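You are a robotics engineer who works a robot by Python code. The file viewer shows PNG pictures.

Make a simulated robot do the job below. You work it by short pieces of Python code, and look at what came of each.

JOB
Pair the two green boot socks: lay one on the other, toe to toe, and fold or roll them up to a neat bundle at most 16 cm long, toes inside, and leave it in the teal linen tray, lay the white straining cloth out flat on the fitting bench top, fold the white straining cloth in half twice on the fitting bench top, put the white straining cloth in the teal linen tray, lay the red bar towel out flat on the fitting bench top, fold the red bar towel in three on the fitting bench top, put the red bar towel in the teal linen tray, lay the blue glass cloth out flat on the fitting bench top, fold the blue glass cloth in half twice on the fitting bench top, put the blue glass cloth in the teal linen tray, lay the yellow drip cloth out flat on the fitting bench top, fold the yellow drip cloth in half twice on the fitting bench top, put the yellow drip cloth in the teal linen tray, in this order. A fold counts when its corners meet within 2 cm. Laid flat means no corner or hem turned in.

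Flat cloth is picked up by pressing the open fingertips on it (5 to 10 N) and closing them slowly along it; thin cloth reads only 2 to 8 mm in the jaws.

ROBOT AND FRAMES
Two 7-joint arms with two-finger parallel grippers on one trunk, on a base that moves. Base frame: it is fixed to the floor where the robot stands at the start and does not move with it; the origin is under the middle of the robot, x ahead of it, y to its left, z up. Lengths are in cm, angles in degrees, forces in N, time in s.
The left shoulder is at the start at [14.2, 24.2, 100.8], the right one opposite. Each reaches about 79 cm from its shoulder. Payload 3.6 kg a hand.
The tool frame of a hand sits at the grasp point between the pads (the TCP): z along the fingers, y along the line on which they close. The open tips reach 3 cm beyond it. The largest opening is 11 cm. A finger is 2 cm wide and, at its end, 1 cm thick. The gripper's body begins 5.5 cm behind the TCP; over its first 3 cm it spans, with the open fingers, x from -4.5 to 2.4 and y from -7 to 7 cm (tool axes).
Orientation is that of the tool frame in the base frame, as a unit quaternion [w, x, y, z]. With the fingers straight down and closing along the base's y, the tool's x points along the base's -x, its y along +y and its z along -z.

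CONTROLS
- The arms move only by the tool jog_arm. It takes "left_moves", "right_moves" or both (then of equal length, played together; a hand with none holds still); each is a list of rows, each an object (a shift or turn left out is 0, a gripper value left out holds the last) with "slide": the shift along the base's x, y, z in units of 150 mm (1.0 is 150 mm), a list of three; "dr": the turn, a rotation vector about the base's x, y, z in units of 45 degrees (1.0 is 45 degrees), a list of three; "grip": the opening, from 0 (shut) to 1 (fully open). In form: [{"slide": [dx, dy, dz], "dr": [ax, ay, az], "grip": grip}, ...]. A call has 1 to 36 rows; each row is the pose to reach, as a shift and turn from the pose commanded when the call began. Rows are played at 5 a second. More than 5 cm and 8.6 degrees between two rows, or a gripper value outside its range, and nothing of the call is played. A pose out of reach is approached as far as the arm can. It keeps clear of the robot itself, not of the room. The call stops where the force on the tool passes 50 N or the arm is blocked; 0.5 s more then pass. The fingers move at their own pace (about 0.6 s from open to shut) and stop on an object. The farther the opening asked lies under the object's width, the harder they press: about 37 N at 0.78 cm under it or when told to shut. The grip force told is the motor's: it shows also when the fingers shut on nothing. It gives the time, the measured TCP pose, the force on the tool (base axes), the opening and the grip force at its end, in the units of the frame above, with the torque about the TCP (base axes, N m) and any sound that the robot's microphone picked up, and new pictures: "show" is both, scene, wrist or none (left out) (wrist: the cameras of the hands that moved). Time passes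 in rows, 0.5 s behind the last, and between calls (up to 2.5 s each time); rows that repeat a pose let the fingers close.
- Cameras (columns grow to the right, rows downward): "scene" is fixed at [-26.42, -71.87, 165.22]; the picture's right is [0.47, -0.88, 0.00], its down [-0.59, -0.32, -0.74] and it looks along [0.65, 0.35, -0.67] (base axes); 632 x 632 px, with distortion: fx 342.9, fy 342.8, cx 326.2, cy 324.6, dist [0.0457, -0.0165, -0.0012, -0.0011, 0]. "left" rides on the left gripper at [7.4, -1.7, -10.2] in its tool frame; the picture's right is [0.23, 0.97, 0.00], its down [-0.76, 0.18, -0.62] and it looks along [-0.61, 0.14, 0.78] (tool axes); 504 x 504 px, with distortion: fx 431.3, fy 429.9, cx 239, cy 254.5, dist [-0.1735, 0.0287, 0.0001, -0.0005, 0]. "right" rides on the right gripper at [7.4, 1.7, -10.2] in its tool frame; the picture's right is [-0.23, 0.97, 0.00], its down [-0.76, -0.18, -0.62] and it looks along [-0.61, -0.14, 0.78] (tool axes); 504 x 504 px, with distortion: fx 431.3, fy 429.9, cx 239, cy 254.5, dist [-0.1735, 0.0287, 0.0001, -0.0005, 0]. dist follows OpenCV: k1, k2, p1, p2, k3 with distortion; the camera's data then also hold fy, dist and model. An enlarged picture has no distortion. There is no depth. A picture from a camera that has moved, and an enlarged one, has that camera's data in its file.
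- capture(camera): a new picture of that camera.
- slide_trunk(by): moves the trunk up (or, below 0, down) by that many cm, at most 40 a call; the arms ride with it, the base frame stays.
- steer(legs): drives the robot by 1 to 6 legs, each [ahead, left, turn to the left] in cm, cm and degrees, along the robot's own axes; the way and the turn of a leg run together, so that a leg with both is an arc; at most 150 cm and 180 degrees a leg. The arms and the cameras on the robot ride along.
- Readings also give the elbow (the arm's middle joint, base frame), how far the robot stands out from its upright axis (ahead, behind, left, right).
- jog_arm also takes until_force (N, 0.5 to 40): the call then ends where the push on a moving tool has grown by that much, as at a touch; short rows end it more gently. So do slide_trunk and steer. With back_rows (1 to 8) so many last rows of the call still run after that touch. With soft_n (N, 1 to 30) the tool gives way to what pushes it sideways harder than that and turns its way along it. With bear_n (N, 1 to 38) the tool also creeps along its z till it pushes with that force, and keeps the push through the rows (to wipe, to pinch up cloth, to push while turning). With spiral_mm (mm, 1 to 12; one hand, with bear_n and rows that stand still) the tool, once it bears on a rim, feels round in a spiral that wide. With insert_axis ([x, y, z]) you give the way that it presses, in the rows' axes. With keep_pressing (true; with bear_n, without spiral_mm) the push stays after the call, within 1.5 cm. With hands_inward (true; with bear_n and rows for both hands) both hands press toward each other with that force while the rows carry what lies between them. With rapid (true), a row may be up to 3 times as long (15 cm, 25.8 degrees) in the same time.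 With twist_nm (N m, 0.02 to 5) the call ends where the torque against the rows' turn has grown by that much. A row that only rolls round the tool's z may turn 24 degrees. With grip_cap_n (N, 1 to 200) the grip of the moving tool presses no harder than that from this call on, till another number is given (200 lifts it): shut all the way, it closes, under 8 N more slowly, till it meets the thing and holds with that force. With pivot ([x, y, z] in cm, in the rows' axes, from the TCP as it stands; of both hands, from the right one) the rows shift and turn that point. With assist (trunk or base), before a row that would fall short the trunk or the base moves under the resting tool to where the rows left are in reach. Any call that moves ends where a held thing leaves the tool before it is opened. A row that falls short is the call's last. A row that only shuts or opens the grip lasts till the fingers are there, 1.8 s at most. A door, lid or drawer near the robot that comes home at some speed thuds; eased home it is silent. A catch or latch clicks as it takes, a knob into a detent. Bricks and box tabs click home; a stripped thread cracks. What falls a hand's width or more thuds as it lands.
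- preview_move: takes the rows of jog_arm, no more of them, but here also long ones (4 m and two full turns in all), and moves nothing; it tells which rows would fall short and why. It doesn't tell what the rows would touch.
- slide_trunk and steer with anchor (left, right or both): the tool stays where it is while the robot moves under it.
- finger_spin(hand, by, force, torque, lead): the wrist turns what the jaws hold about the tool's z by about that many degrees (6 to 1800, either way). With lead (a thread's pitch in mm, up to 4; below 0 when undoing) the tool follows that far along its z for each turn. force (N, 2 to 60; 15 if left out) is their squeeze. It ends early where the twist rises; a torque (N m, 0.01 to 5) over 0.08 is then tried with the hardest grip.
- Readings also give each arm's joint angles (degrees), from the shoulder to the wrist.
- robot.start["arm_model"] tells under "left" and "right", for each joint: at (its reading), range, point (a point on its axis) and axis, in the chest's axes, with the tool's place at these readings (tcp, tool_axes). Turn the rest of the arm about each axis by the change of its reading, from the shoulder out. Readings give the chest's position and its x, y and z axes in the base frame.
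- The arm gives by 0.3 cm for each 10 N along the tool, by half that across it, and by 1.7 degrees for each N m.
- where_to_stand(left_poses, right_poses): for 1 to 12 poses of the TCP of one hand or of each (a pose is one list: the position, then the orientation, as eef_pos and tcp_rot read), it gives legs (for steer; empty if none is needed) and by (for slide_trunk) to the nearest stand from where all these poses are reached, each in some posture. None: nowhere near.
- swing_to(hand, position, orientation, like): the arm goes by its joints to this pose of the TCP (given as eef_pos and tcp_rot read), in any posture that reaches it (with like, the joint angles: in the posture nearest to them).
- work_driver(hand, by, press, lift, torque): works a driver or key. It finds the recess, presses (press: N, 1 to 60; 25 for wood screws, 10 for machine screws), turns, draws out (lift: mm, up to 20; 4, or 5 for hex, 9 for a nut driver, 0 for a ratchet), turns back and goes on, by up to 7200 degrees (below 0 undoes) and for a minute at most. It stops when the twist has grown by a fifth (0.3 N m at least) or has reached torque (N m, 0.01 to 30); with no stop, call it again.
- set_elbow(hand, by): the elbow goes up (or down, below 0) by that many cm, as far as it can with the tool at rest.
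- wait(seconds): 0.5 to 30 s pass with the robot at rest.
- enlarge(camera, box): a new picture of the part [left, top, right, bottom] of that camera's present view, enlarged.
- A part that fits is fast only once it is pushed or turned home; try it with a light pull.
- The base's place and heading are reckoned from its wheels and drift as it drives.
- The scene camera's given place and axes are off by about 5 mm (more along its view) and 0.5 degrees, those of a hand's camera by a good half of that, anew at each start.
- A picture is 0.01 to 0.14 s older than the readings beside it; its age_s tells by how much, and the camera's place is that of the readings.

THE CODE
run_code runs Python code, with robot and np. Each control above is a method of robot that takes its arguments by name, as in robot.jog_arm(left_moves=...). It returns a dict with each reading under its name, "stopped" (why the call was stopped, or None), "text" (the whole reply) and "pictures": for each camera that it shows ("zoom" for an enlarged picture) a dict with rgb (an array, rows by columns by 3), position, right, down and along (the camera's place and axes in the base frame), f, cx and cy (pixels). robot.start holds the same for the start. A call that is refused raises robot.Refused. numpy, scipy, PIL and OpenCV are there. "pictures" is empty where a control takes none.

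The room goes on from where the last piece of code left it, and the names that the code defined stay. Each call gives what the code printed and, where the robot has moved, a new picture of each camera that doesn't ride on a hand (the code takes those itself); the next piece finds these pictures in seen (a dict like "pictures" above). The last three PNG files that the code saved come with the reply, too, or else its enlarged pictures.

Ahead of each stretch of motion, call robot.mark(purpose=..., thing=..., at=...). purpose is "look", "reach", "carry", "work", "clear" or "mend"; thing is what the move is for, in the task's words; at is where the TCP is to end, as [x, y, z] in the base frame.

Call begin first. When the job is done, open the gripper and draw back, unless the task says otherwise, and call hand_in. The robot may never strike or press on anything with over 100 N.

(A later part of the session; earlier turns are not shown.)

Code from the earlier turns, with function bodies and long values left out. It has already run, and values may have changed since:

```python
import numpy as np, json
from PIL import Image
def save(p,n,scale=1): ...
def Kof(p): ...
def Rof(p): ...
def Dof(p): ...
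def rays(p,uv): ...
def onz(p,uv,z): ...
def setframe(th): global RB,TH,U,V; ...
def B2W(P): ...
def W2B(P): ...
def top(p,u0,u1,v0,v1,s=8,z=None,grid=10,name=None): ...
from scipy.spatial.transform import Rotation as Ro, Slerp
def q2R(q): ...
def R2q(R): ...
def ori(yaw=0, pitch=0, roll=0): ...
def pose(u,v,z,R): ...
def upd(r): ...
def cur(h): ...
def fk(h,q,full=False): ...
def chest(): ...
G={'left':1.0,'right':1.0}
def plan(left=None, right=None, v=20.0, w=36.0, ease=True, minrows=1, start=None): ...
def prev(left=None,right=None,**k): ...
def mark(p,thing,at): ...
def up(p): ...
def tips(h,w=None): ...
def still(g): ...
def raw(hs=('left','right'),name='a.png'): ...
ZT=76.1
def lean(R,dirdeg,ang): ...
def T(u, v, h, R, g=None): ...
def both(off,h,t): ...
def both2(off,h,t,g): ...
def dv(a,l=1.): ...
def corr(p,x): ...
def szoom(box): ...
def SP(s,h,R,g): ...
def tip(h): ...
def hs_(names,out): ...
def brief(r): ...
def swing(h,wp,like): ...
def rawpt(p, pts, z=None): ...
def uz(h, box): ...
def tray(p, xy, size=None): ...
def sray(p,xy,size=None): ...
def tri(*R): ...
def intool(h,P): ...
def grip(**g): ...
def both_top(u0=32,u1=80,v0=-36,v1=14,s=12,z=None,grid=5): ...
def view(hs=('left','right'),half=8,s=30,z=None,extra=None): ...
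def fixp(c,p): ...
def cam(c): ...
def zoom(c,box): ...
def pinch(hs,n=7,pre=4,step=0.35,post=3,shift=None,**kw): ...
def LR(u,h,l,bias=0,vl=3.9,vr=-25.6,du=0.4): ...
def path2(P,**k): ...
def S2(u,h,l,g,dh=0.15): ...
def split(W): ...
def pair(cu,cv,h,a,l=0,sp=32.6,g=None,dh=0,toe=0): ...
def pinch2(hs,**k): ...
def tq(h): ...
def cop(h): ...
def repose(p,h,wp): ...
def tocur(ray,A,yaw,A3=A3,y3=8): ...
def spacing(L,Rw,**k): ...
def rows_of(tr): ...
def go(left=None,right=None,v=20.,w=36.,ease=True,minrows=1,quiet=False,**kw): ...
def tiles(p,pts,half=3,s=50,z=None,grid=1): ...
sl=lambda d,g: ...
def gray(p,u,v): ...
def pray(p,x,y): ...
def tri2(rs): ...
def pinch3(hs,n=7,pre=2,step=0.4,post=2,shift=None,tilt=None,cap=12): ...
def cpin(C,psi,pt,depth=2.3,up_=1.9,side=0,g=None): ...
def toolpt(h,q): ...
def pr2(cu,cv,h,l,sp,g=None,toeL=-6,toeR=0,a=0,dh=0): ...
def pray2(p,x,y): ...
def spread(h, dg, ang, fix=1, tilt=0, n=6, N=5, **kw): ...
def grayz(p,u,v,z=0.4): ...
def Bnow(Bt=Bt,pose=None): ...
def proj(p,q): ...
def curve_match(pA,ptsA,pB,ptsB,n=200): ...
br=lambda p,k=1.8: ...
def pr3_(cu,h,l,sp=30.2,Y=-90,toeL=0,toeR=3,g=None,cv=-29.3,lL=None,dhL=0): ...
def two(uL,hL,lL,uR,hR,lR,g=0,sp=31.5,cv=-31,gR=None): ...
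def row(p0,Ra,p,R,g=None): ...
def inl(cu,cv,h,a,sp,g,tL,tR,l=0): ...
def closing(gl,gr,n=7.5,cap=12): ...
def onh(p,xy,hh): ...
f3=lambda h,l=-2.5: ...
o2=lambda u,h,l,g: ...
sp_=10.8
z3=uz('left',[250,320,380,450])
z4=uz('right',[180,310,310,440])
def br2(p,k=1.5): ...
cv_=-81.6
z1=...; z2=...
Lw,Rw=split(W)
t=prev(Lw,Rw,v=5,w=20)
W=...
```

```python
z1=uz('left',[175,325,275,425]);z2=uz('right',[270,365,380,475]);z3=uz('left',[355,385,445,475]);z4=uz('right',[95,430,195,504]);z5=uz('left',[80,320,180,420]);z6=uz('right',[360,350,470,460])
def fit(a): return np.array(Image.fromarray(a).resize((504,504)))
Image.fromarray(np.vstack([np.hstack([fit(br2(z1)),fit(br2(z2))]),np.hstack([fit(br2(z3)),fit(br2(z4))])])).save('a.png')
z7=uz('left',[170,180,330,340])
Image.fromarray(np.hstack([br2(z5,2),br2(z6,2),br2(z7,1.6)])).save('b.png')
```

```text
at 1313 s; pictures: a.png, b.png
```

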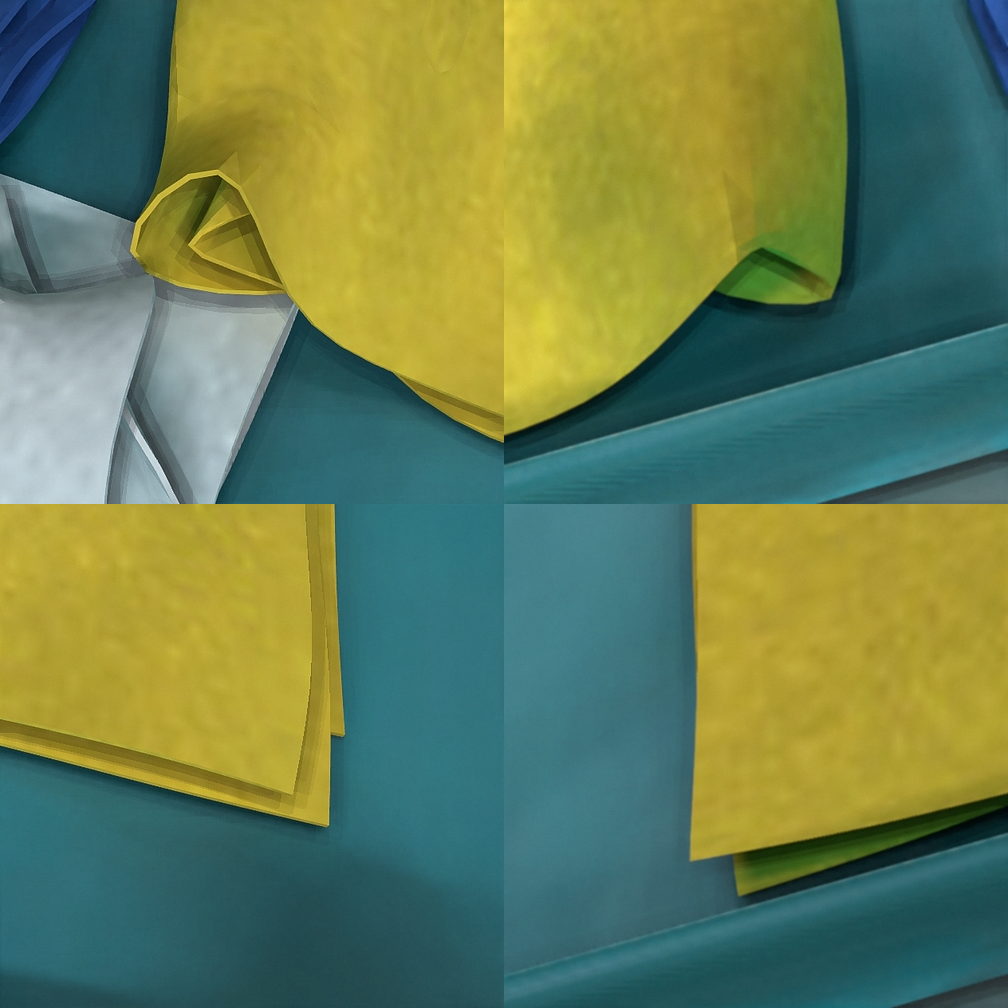

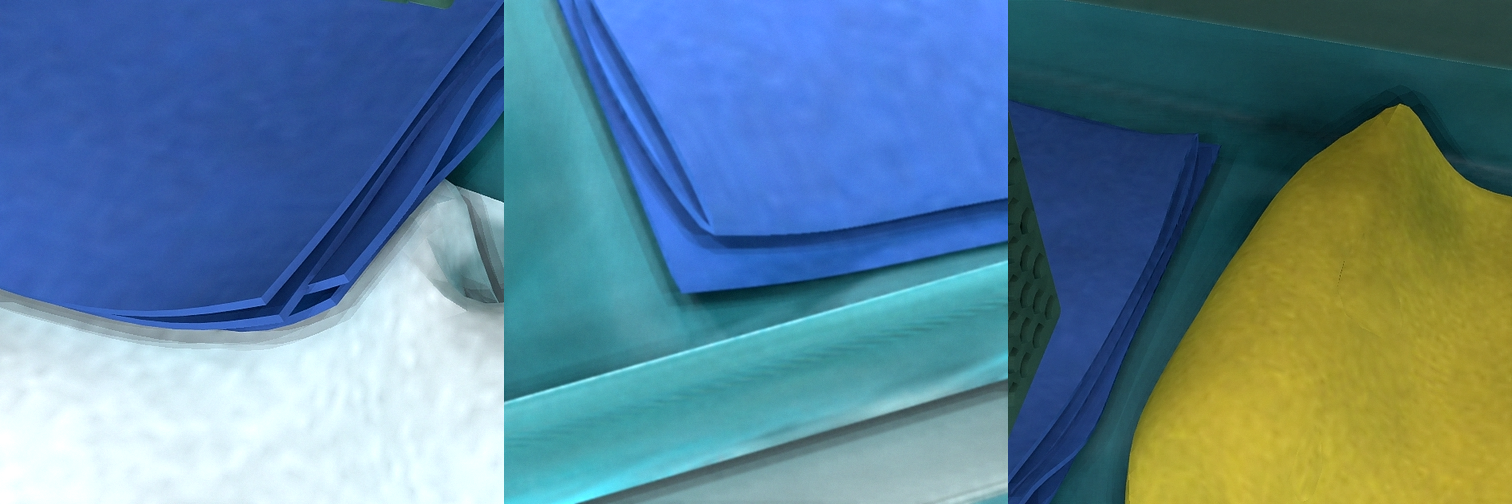

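```python
print('right peak',tri(tray(z7,(393,105),504),tray(z2,(258,250),504)))
print('right crease end',[onh(z2,(328,298),h).round(2) for h in(0.5,1,1.5)])
z8=uz('right',[230,205,330,305])
Image.fromarray(np.hstack([br2(z8,1.3),br2(z1,1.3)])).save('a.png')
print('left loop far',[onh(z1,(133,252),h).round(2) for h in(1,1.5,2)],'top',[onh(z1,(218,173),h).round(2) for h in(2,2.5,3)],'inner crease',[onh(z1,(190,245),h).round(2) for h in(1,1.5,2)])
print('corners',onh(z3,(292,795-504),0.9).round(2),onh(z3,(328,825-504),0.55).round(2),onh(z3,(344,736-504),0.4).round(2))
```

```text
right peak (array([ 50.55, -88.75,   2.78]), [0.08, 0.08])
right crease end [array([ 51.63, -88.79,   0.5 ]), array([ 51.54, -88.93,   1.  ]), array([ 51.45, -89.07,   1.5 ])]
left loop far [array([ 53.26, -75.11,   1.  ]), array([ 53.16, -74.87,   1.5 ]), array([ 53.06, -74.63,   2.  ])] top [array([ 52.44, -75.83,   2.  ]), array([ 52.36, -75.56,   2.5 ]), array([ 52.27, -75.29,   3.  ])] inner crease [array([ 52.65, -75.38,   1.  ]), array([ 52.56, -75.13,   1.5 ]), array([ 52.47, -74.88,   2.  ])]
corners [ 41.09 -74.41   0.9 ] [ 40.58 -74.34   0.55] [ 40.31 -75.48   0.4 ]
at 1313 s; pictures: a.png
```

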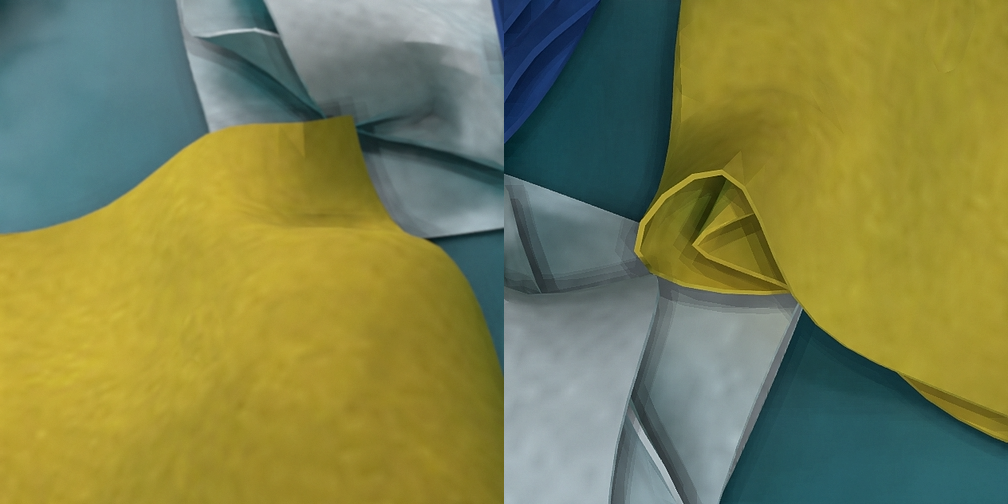

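```python
Rw=[T(51.5,-87.1,7,lean(ori(90,2),0,-1),2.5),T(52.9,-87.2,4.2,ori(90,1),0.3),T(53.0,-87.2,2.9,ori(90,1),0.3)]
t=prev(None,Rw)
if 'every' in t:
    mark('mend','smooth the far end of the yellow drip cloth',[52.4,-87.2,ZT+3.8])
    r=go(None,Rw,v=6,minrows=8,grip_cap_n=30)
    ps=view(half=7,z=ZT+1.5)
    zl=uz('left',[170,150,370,350]);zr=uz('right',[170,250,370,450])
    Image.fromarray(np.hstack([br2(zl),br2(zr)])).save('c.png')
```

```text
4 rows: every row is in reach
l tip=[ 49.35 -73.1   11.18] F=[-0.3  0.1  0.5] w=7.47 gf=0 q=[92, 29, -95, 121, 110, -94, 30] elb=[ 45. -42. 113.]
r tip=[ 52.98 -87.2    2.98] F=[0.2 0.1 0.6] w=0.26 gf=0 q=[91, 27, -108, 111, 97, -85, 24] elb=[  46. -115.  112.]
t=1314.8 stopped=None chest=[ 18.8 -79.2 117.1] []
at 1315 s; pictures: scene, a.png, b.png, c.png
```

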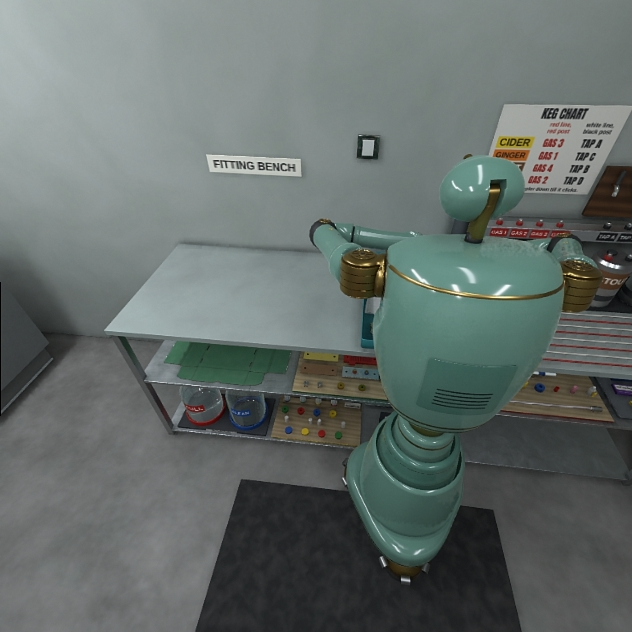

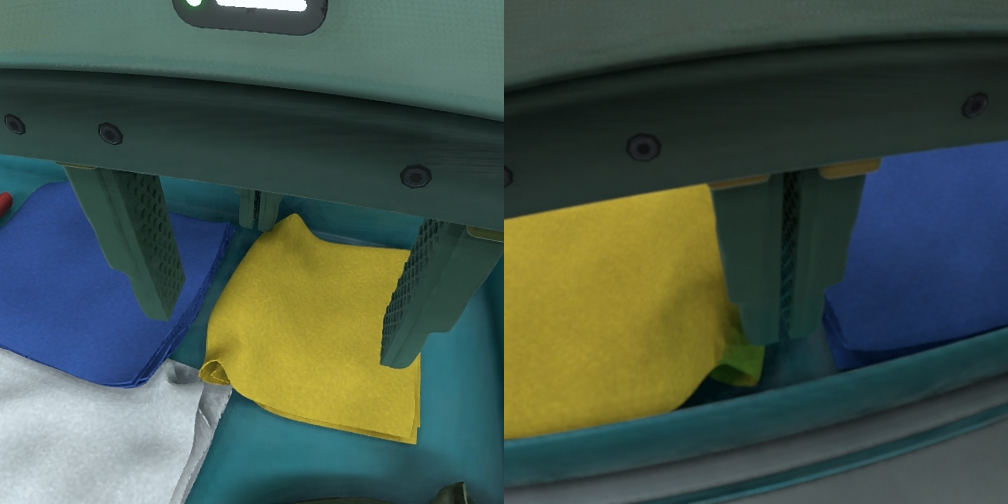

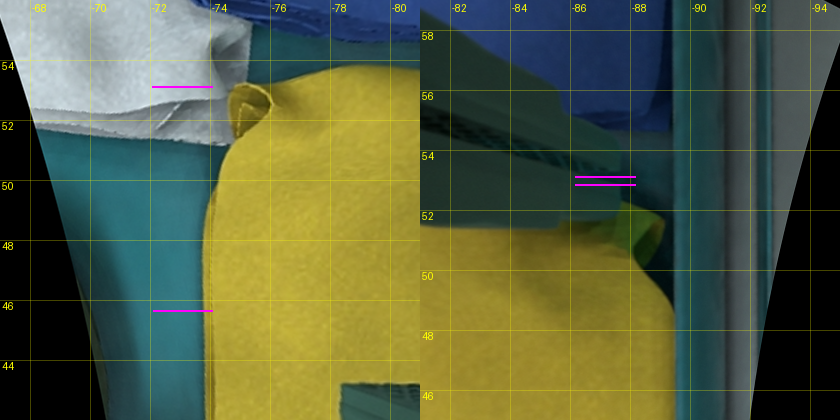

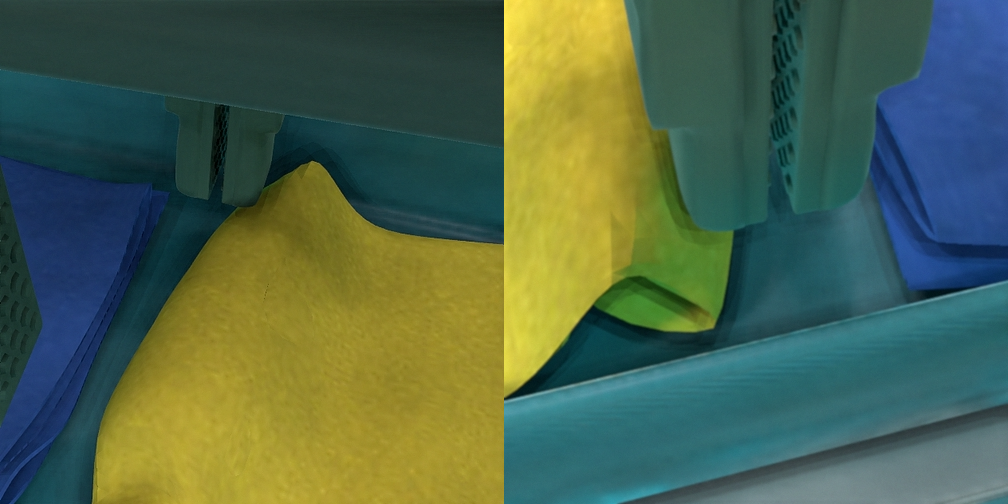

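```python
Rw=[T(52.3,-87.2,2.15,ori(90,1),0.3),T(51.1,-87.2,1.5,ori(90,1),0.3),T(50.4,-87.2,1.0,ori(90,1),0.3)]
r=go(None,Rw,v=3,minrows=6)
ps=view(half=7,z=ZT+1)
zl=uz('left',[170,150,370,350]);zr=uz('right',[170,250,370,450])
Image.fromarray(np.hstack([br2(zl),br2(zr)])).save('c.png')
```

```text
l tip=[ 49.33 -73.1   11.18] F=[ 1.   0.4 -0.1] w=7.47 gf=0 q=[92, 29, -95, 121, 110, -94, 30] elb=[ 45. -42. 113.]
r tip=[ 50.32 -87.08   1.1 ] F=[-0.7  0.7  0.8] w=0.26 gf=0 q=[88, 27, -110, 114, 92, -84, 28] elb=[  46. -115.  110.]
t=1316.8 stopped=None chest=[ 18.7 -79.2 117.1] []
at 1317 s; pictures: scene, a.png, b.png, c.png
```

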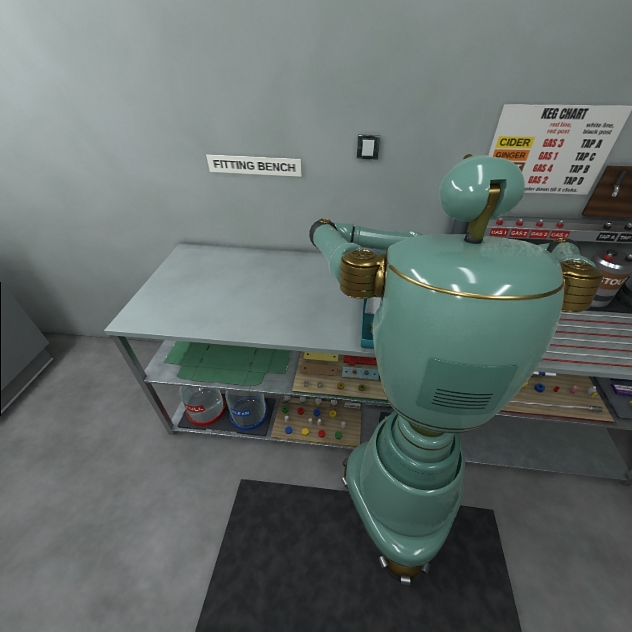

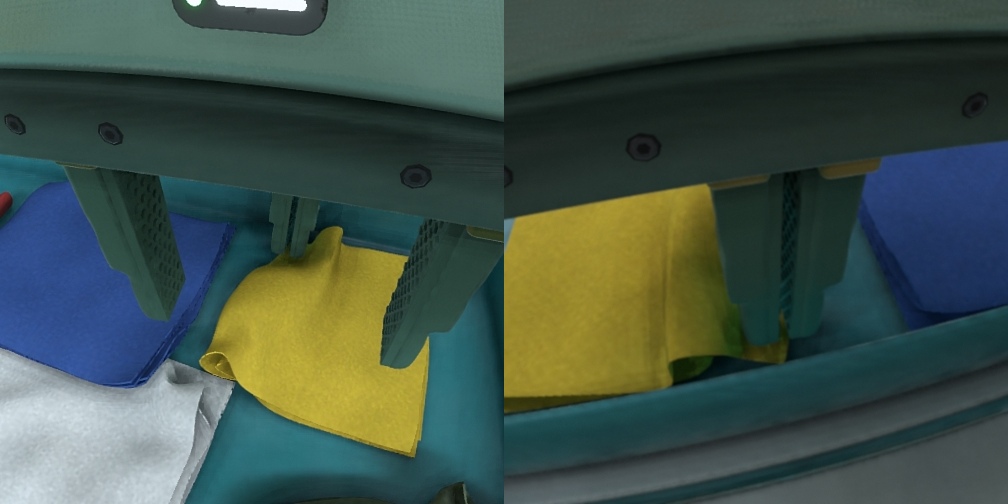

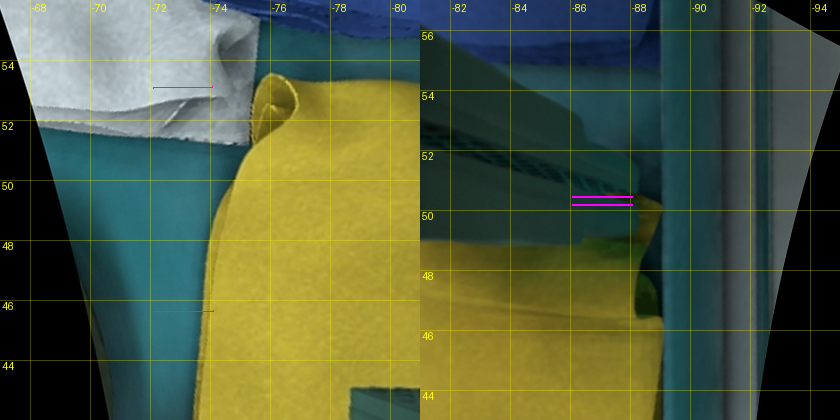

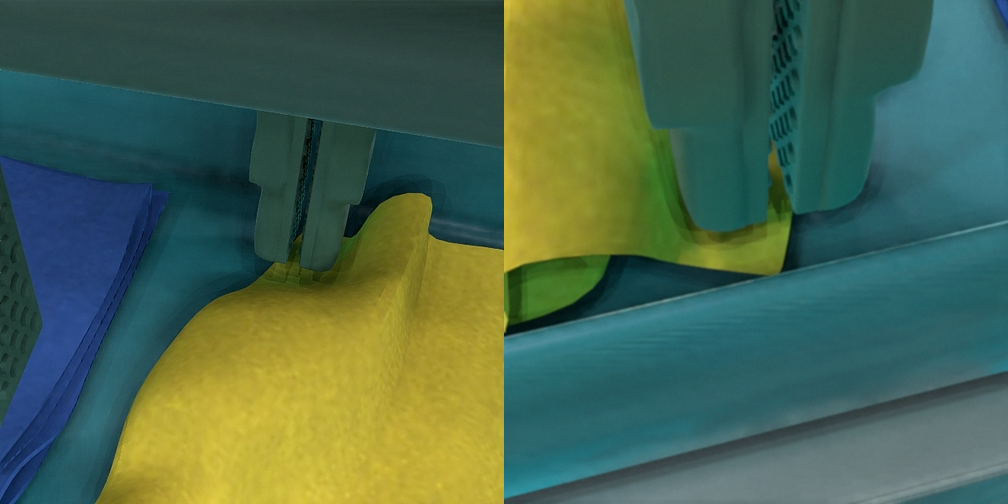

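```python
g=G['right']
rows=[still(g)]*4+[sl([3.3*k/9,0,0],g) for k in range(1,10)]
r=upd(robot.jog_arm(right_moves=rows,bear_n=2.5));brief(r)
ps=both_top(34,62,-94,-66,s=17,z=ZT+0.7,grid=2)
zl=uz('left',[170,180,470,480]);zr=uz('right',[120,220,370,470])
Image.fromarray(np.hstack([br2(zl,1.3),br2(zr)])).save('c.png')
```

```text
l tip=[ 49.33 -73.1   11.18] F=[-0.  -0.5  0.6] w=7.47 gf=0 q=[92, 29, -95, 121, 110, -94, 30] elb=[ 45. -42. 113.]
r tip=[ 53.67 -86.95   0.32] F=[-0.2  0.2  0.7] w=0.26 gf=0 q=[88, 26, -109, 107, 94, -82, 20] elb=[  46. -114.  110.]
t=1320.0 stopped=None chest=[ 18.7 -79.2 117.1] []
at 1320 s; pictures: scene, a.png, b.png, c.png
```

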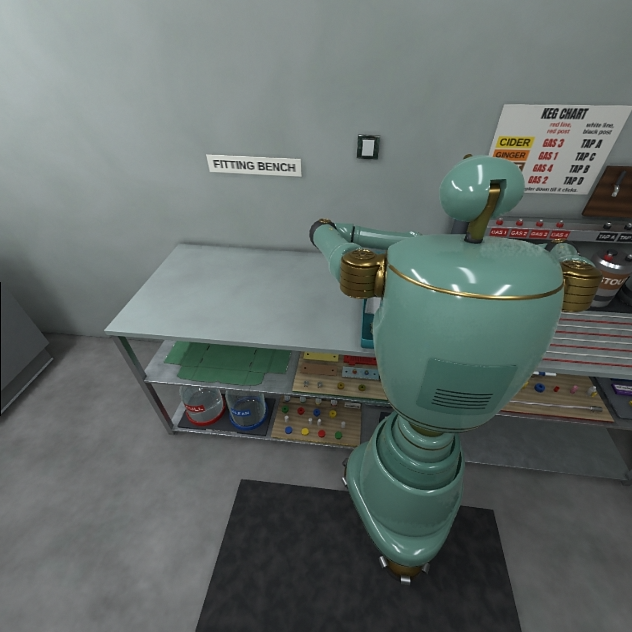

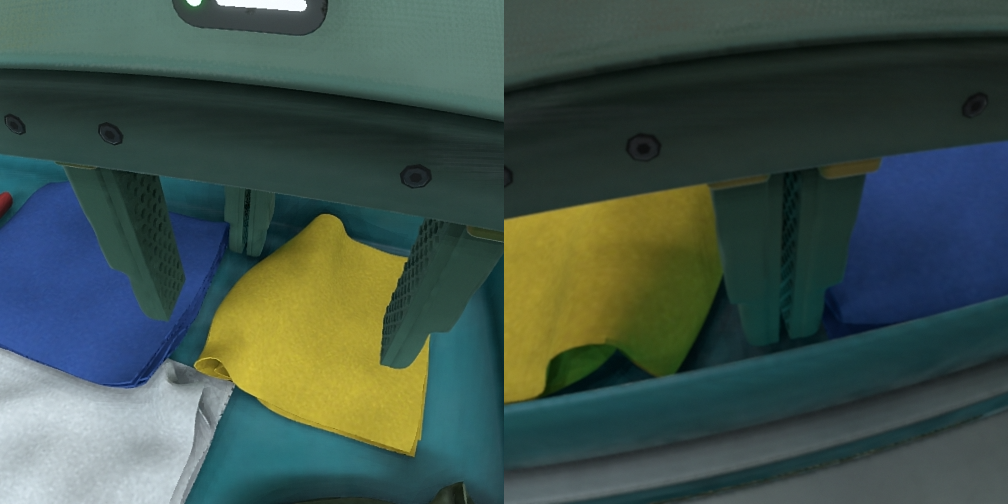

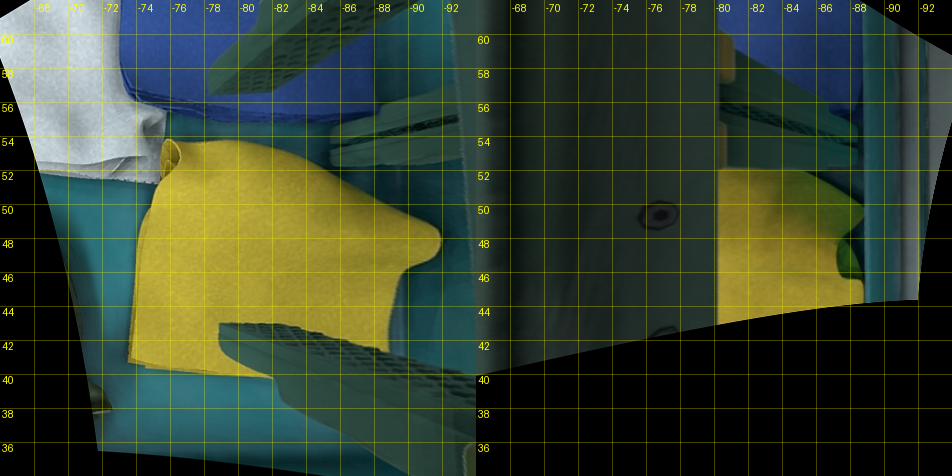

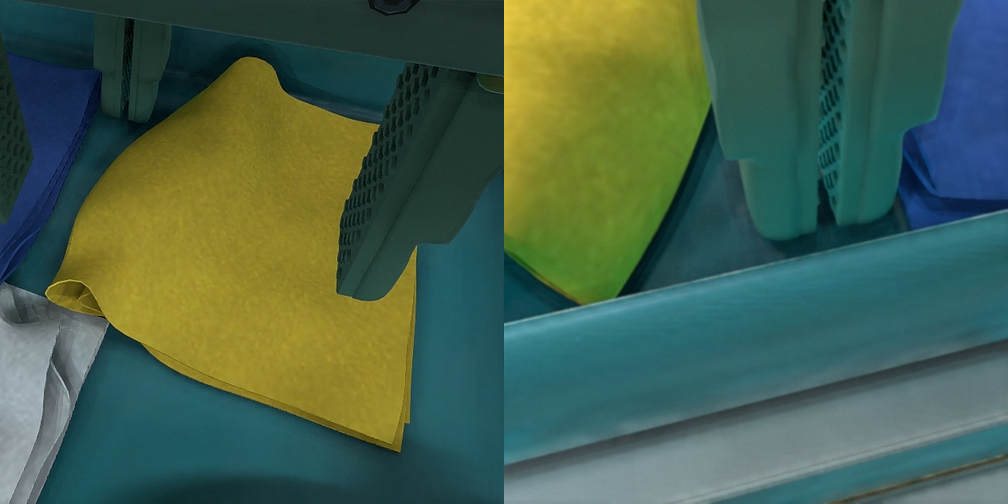

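```python
Rw=[T(53.3,-87.0,2.2,ori(90,1),0.3),T(51.4,-87.1,3.0,ori(90,1),0.3),T(50.0,-87.2,2.3,ori(90,1),0.3),T(49.6,-87.2,0.9,ori(90,1),0.3)]
t=prev(None,Rw)
if 'every' in t:
    r=go(None,Rw,v=5,minrows=8,quiet=True)
    r=upd(robot.jog_arm(right_moves=[still(G['right'])]*6,bear_n=4.5));brief(r);print(cop('right'))
    ps=view(half=7,z=ZT+0.7)
    zl=uz('left',[200,150,400,350]);zr=uz('right',[150,250,350,450])
    Image.fromarray(np.hstack([br2(zl),br2(zr)])).save('c.png')
```

```text
3 rows: every row is in reach
l tip=[ 49.33 -73.1   11.18] F=[-0.2 -0.6  0.7] w=7.47 gf=0 q=[92, 29, -95, 121, 110, -94, 30] elb=[ 45. -42. 113.]
r tip=[ 49.81 -87.31   0.7 ] F=[-0.1  1.7  3. ] w=0.23 gf=0 q=[88, 28, -110, 115, 91, -84, 29] elb=[  45. -115.  110.]
t=1323.5 stopped=None chest=[ 18.7 -79.2 117.1] ['left_mean force: [-0.15, -0.24, 0.18]', 'right_mean force: [-0.24, 0.18, 1.66]']
(0.98, 3.0)
at 1324 s; pictures: scene, a.png, b.png, c.png
```

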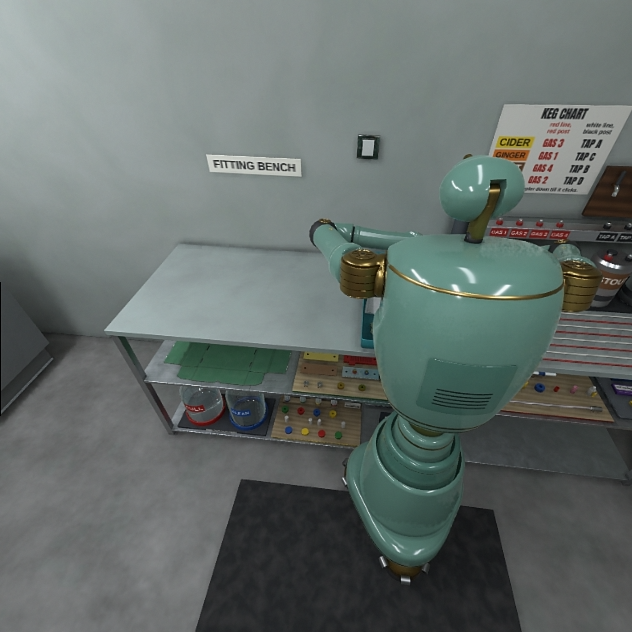

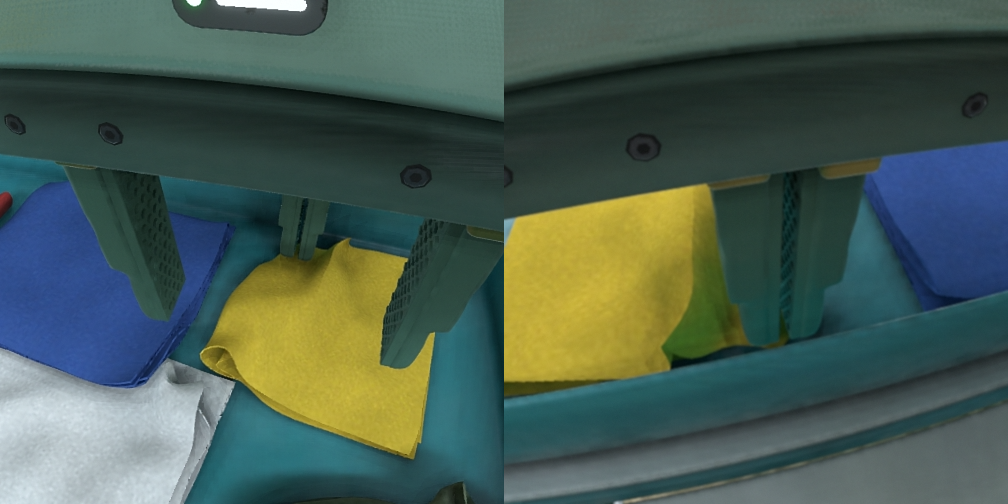

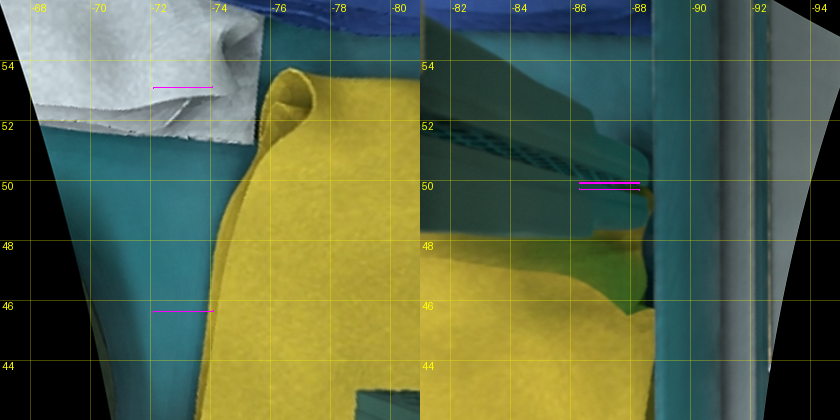

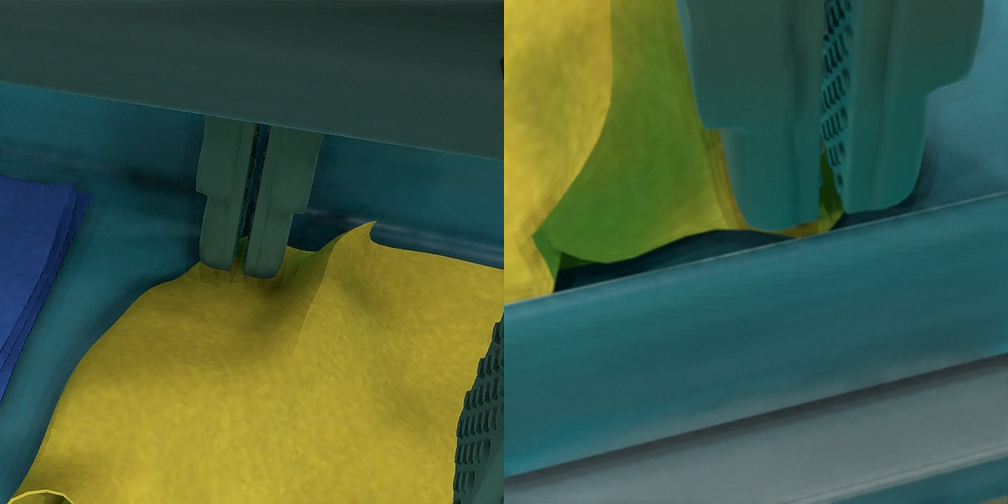

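```python
g=G['right']
rows=[still(g)]*2+[sl([3.4*k/10,0.2*k/10,0],g) for k in range(1,11)]
r=upd(robot.jog_arm(right_moves=rows,bear_n=4));brief(r)
ps=both_top(34,62,-94,-66,s=17,z=ZT+0.7,grid=2)
zl=uz('left',[170,180,470,480]);zr=uz('right',[120,220,370,470])
Image.fromarray(np.hstack([br2(zl,1.3),br2(zr)])).save('c.png')
```

```text
l tip=[ 49.32 -73.1   11.19] F=[-0.7 -0.3 -0.1] w=7.47 gf=0 q=[92, 29, -95, 121, 110, -94, 30] elb=[ 45. -42. 113.]
r tip=[ 53.06 -87.23   0.7 ] F=[-0.8  0.7  3.8] w=0.23 gf=1 q=[88, 27, -109, 109, 94, -83, 22] elb=[  46. -114.  110.]
t=1326.5 stopped=None chest=[ 18.7 -79.2 117.1] []
at 1326 s; pictures: scene, a.png, b.png, c.png
```

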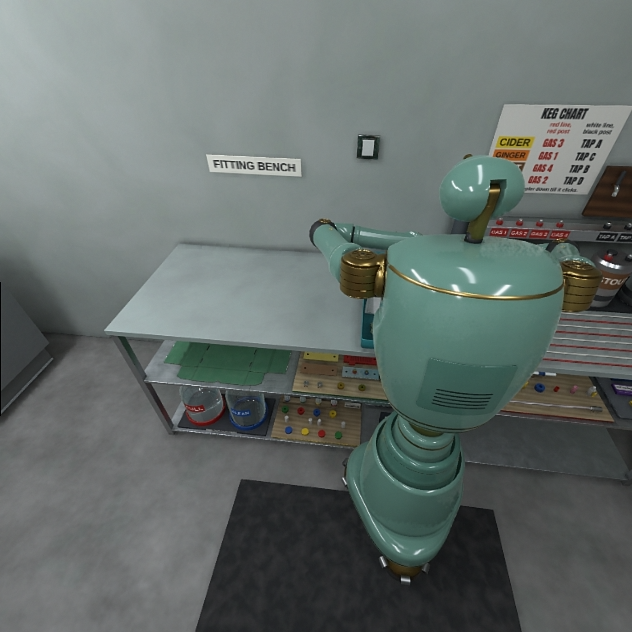

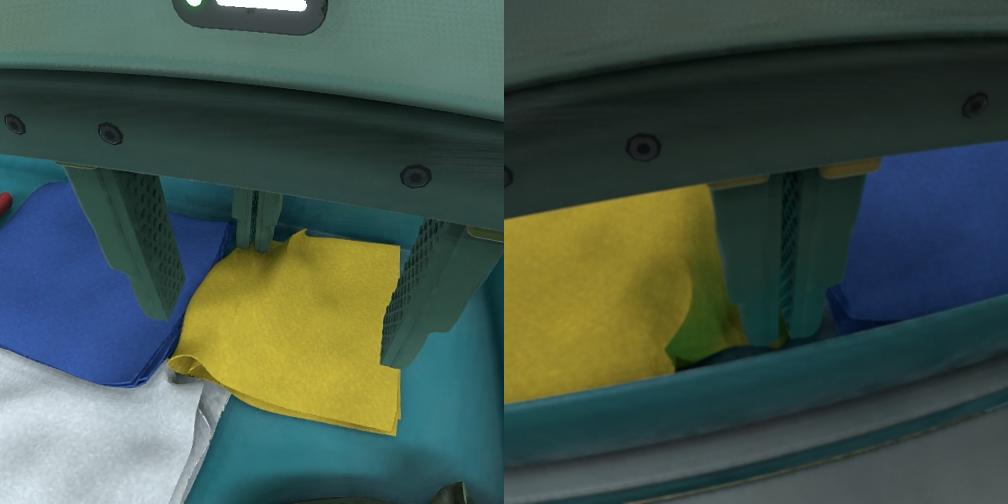

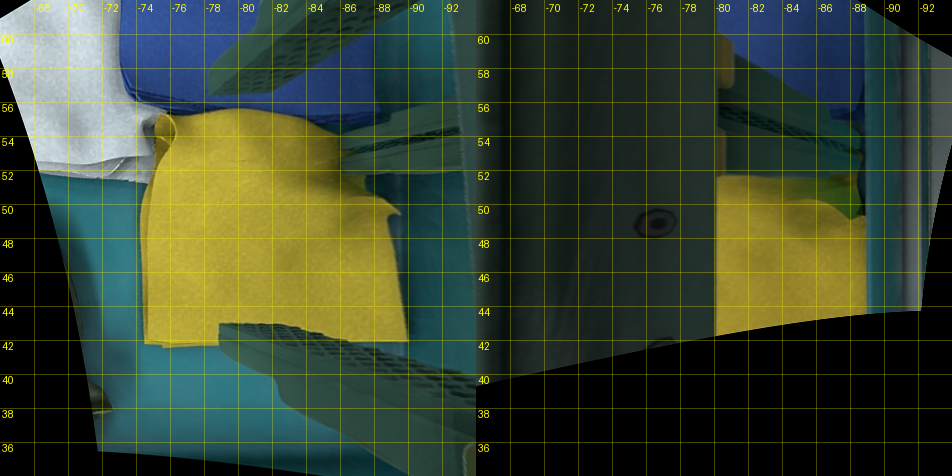

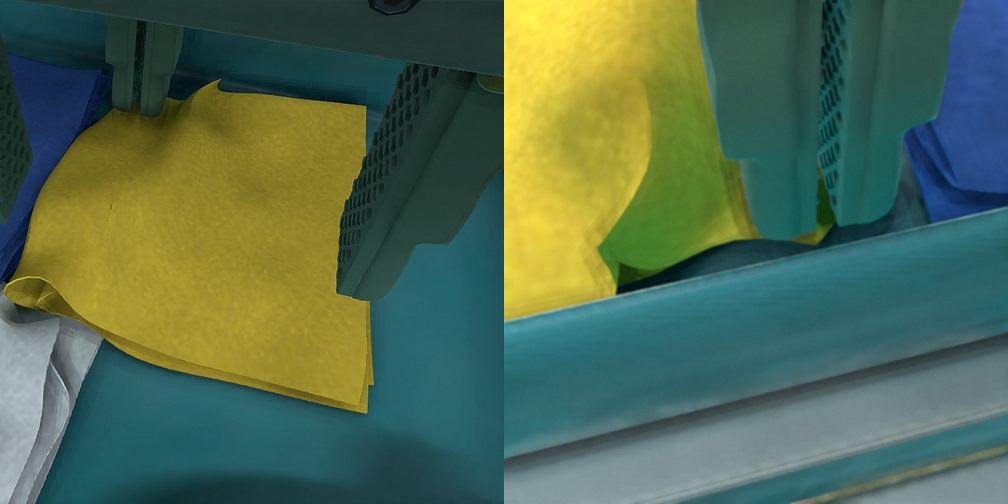

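```python
Rw=[T(53.0,-87.2,2.3,ori(90,1),0.3),T(51.5,-87.1,3.4,ori(90,1),2.4),T(50.1,-87.0,2.6,ori(90,1),3.7),T(50.1,-87.0,1.0,ori(90,1),3.7)]
t=prev(None,Rw)
if 'every' in t:
    r=go(None,Rw[:3],v=5,minrows=6)
    ps=view(half=7,z=ZT+0.7)
    zl=uz('left',[180,150,380,350]);zr=uz('right',[150,250,400,500])
    Image.fromarray(np.hstack([br2(zl),br2(zr)])).save('c.png')
```

```text
3 rows: every row is in reach
l tip=[ 49.34 -73.11  11.18] F=[ 0.2 -0.5  0. ] w=7.47 gf=0 q=[92, 29, -95, 121, 110, -94, 30] elb=[ 45. -42. 113.]
r tip=[ 50.3  -86.95   2.57] F=[-0.1  0.4 -0.2] w=3.72 gf=0 q=[90, 27, -110, 116, 95, -85, 29] elb=[  46. -115.  111.]
t=1328.2 stopped=None chest=[ 18.8 -79.2 117.1] []
at 1328 s; pictures: scene, a.png, b.png, c.png
```

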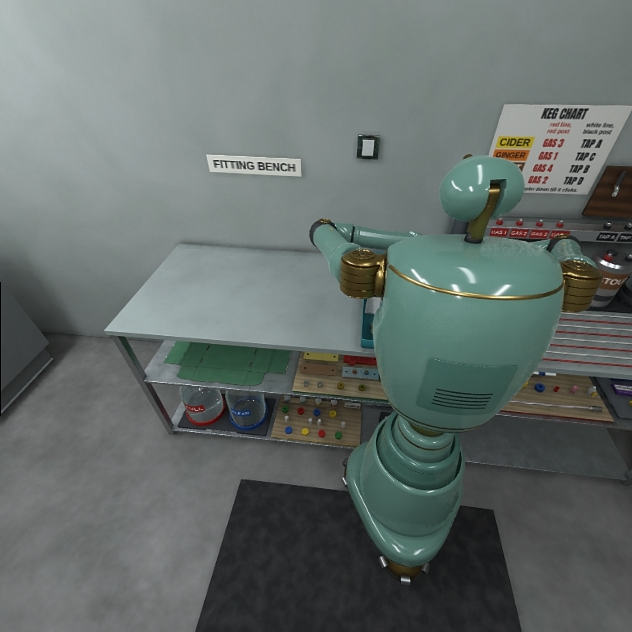

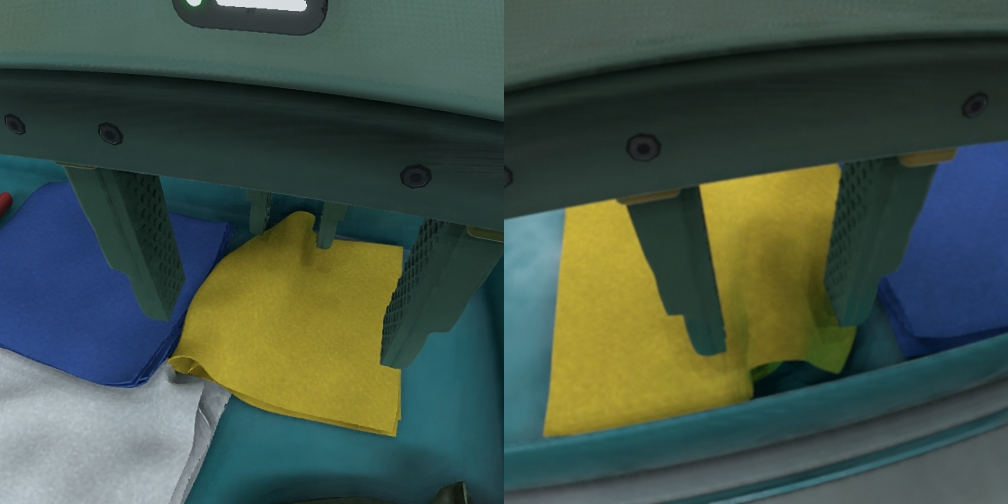

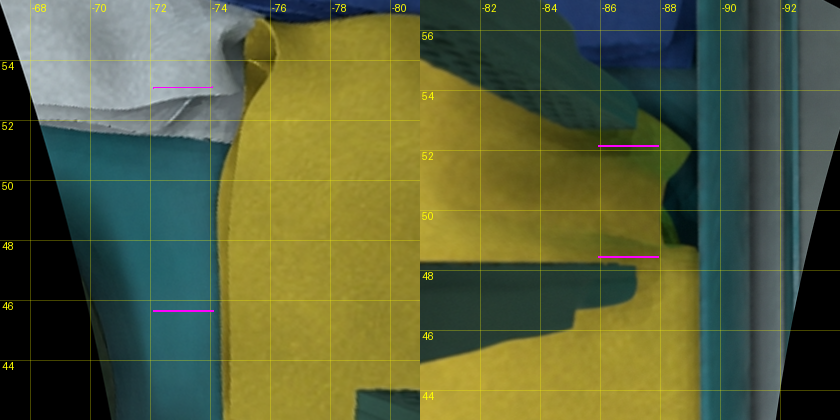

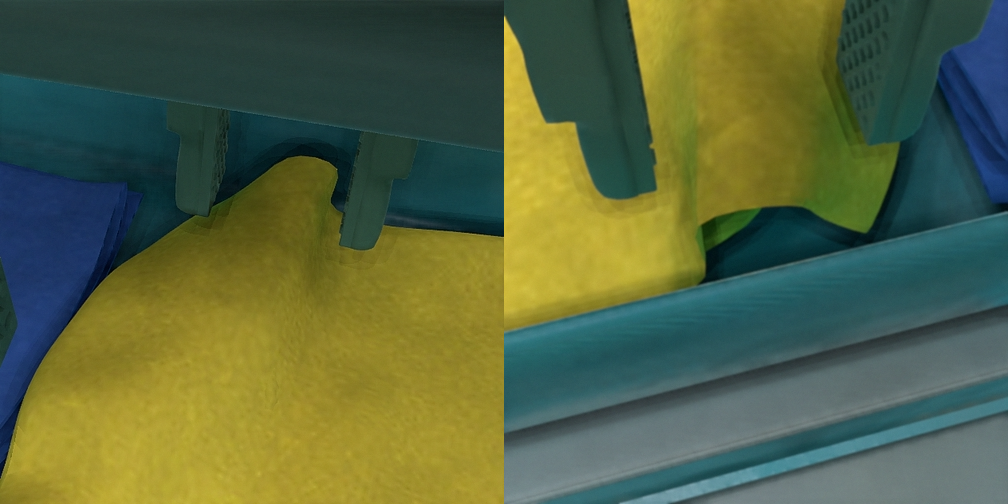

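```python
r=go(None,[T(49.8,-86.9,0.95,ori(90,1),3.7)],v=4,minrows=3,quiet=True)
r=upd(robot.jog_arm(right_moves=[still(G['right'])]*6,bear_n=6));brief(r);print(cop('right'))
zl=uz('left',[180,150,380,350]);zr=uz('right',[150,250,400,500])
Image.fromarray(np.hstack([br2(zl),br2(zr)])).save('c.png')
```

```text
l tip=[ 49.31 -73.1   11.18] F=[-0.4 -0.7  0.7] w=7.47 gf=0 q=[92, 29, -95, 121, 110, -94, 30] elb=[ 45. -42. 113.]
r tip=[ 49.65 -86.95   0.74] F=[ 0.3 -0.9  6.4] w=3.71 gf=0 q=[88, 27, -110, 115, 90, -84, 30] elb=[  46. -114.  109.]
t=1330.7 stopped=None chest=[ 18.7 -79.2 117.1] ['left_mean force: [-0.19, -0.04, -0.03]', 'right_mean force: [-0.06, 0.04, 4.02]']
(-1.75, 6.4)
at 1331 s; pictures: scene, c.png
```

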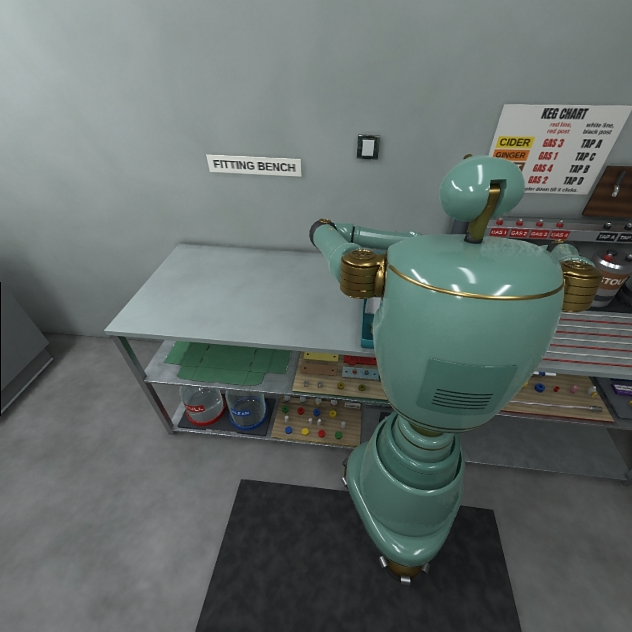

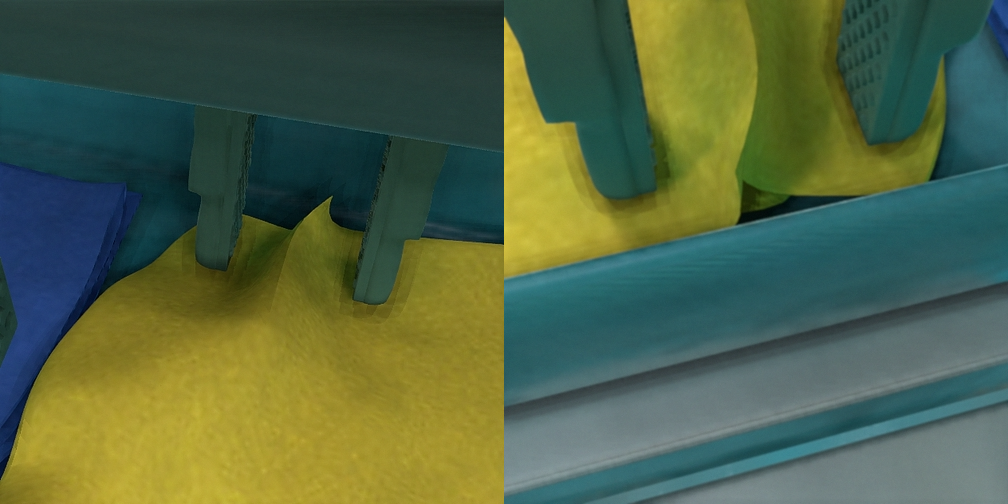

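```python
g=G['right'];drr=[float(x) for x in np.degrees(lean(Ro.identity(),0,0.6).as_rotvec())/45]
rows=[]
for k in [0,0]+list(range(1,8)):
    d=sl([-0.75*k/7,0,0],g+2.0/11*k/7);d['dr']=drr;rows.append(d)
r=upd(robot.jog_arm(right_moves=rows,bear_n=7));G['right']=g+2.0/11;brief(r);print(cop('right'))
ps=both_top(34,62,-94,-66,s=17,z=ZT+0.7,grid=2)
zl=uz('left',[170,180,470,480]);zr=uz('right',[100,220,400,504])
Image.fromarray(np.hstack([br2(zl,1.3),fit(br2(zr))])).save('c.png')
```

```text
l tip=[ 49.33 -73.09  11.18] F=[-0.4 -0.1  0.2] w=7.47 gf=0 q=[92, 29, -95, 121, 110, -94, 30] elb=[ 45. -42. 113.]
r tip=[ 48.91 -86.89   0.67] F=[0.5 0.7 6.1] w=5.70 gf=0 q=[87, 27, -111, 117, 88, -84, 32] elb=[  46. -115.  110.]
t=1332.9 stopped=None chest=[ 18.7 -79.2 117.1] []
(-3.33, 6.1)
at 1333 s; pictures: scene, a.png, b.png, c.png
```

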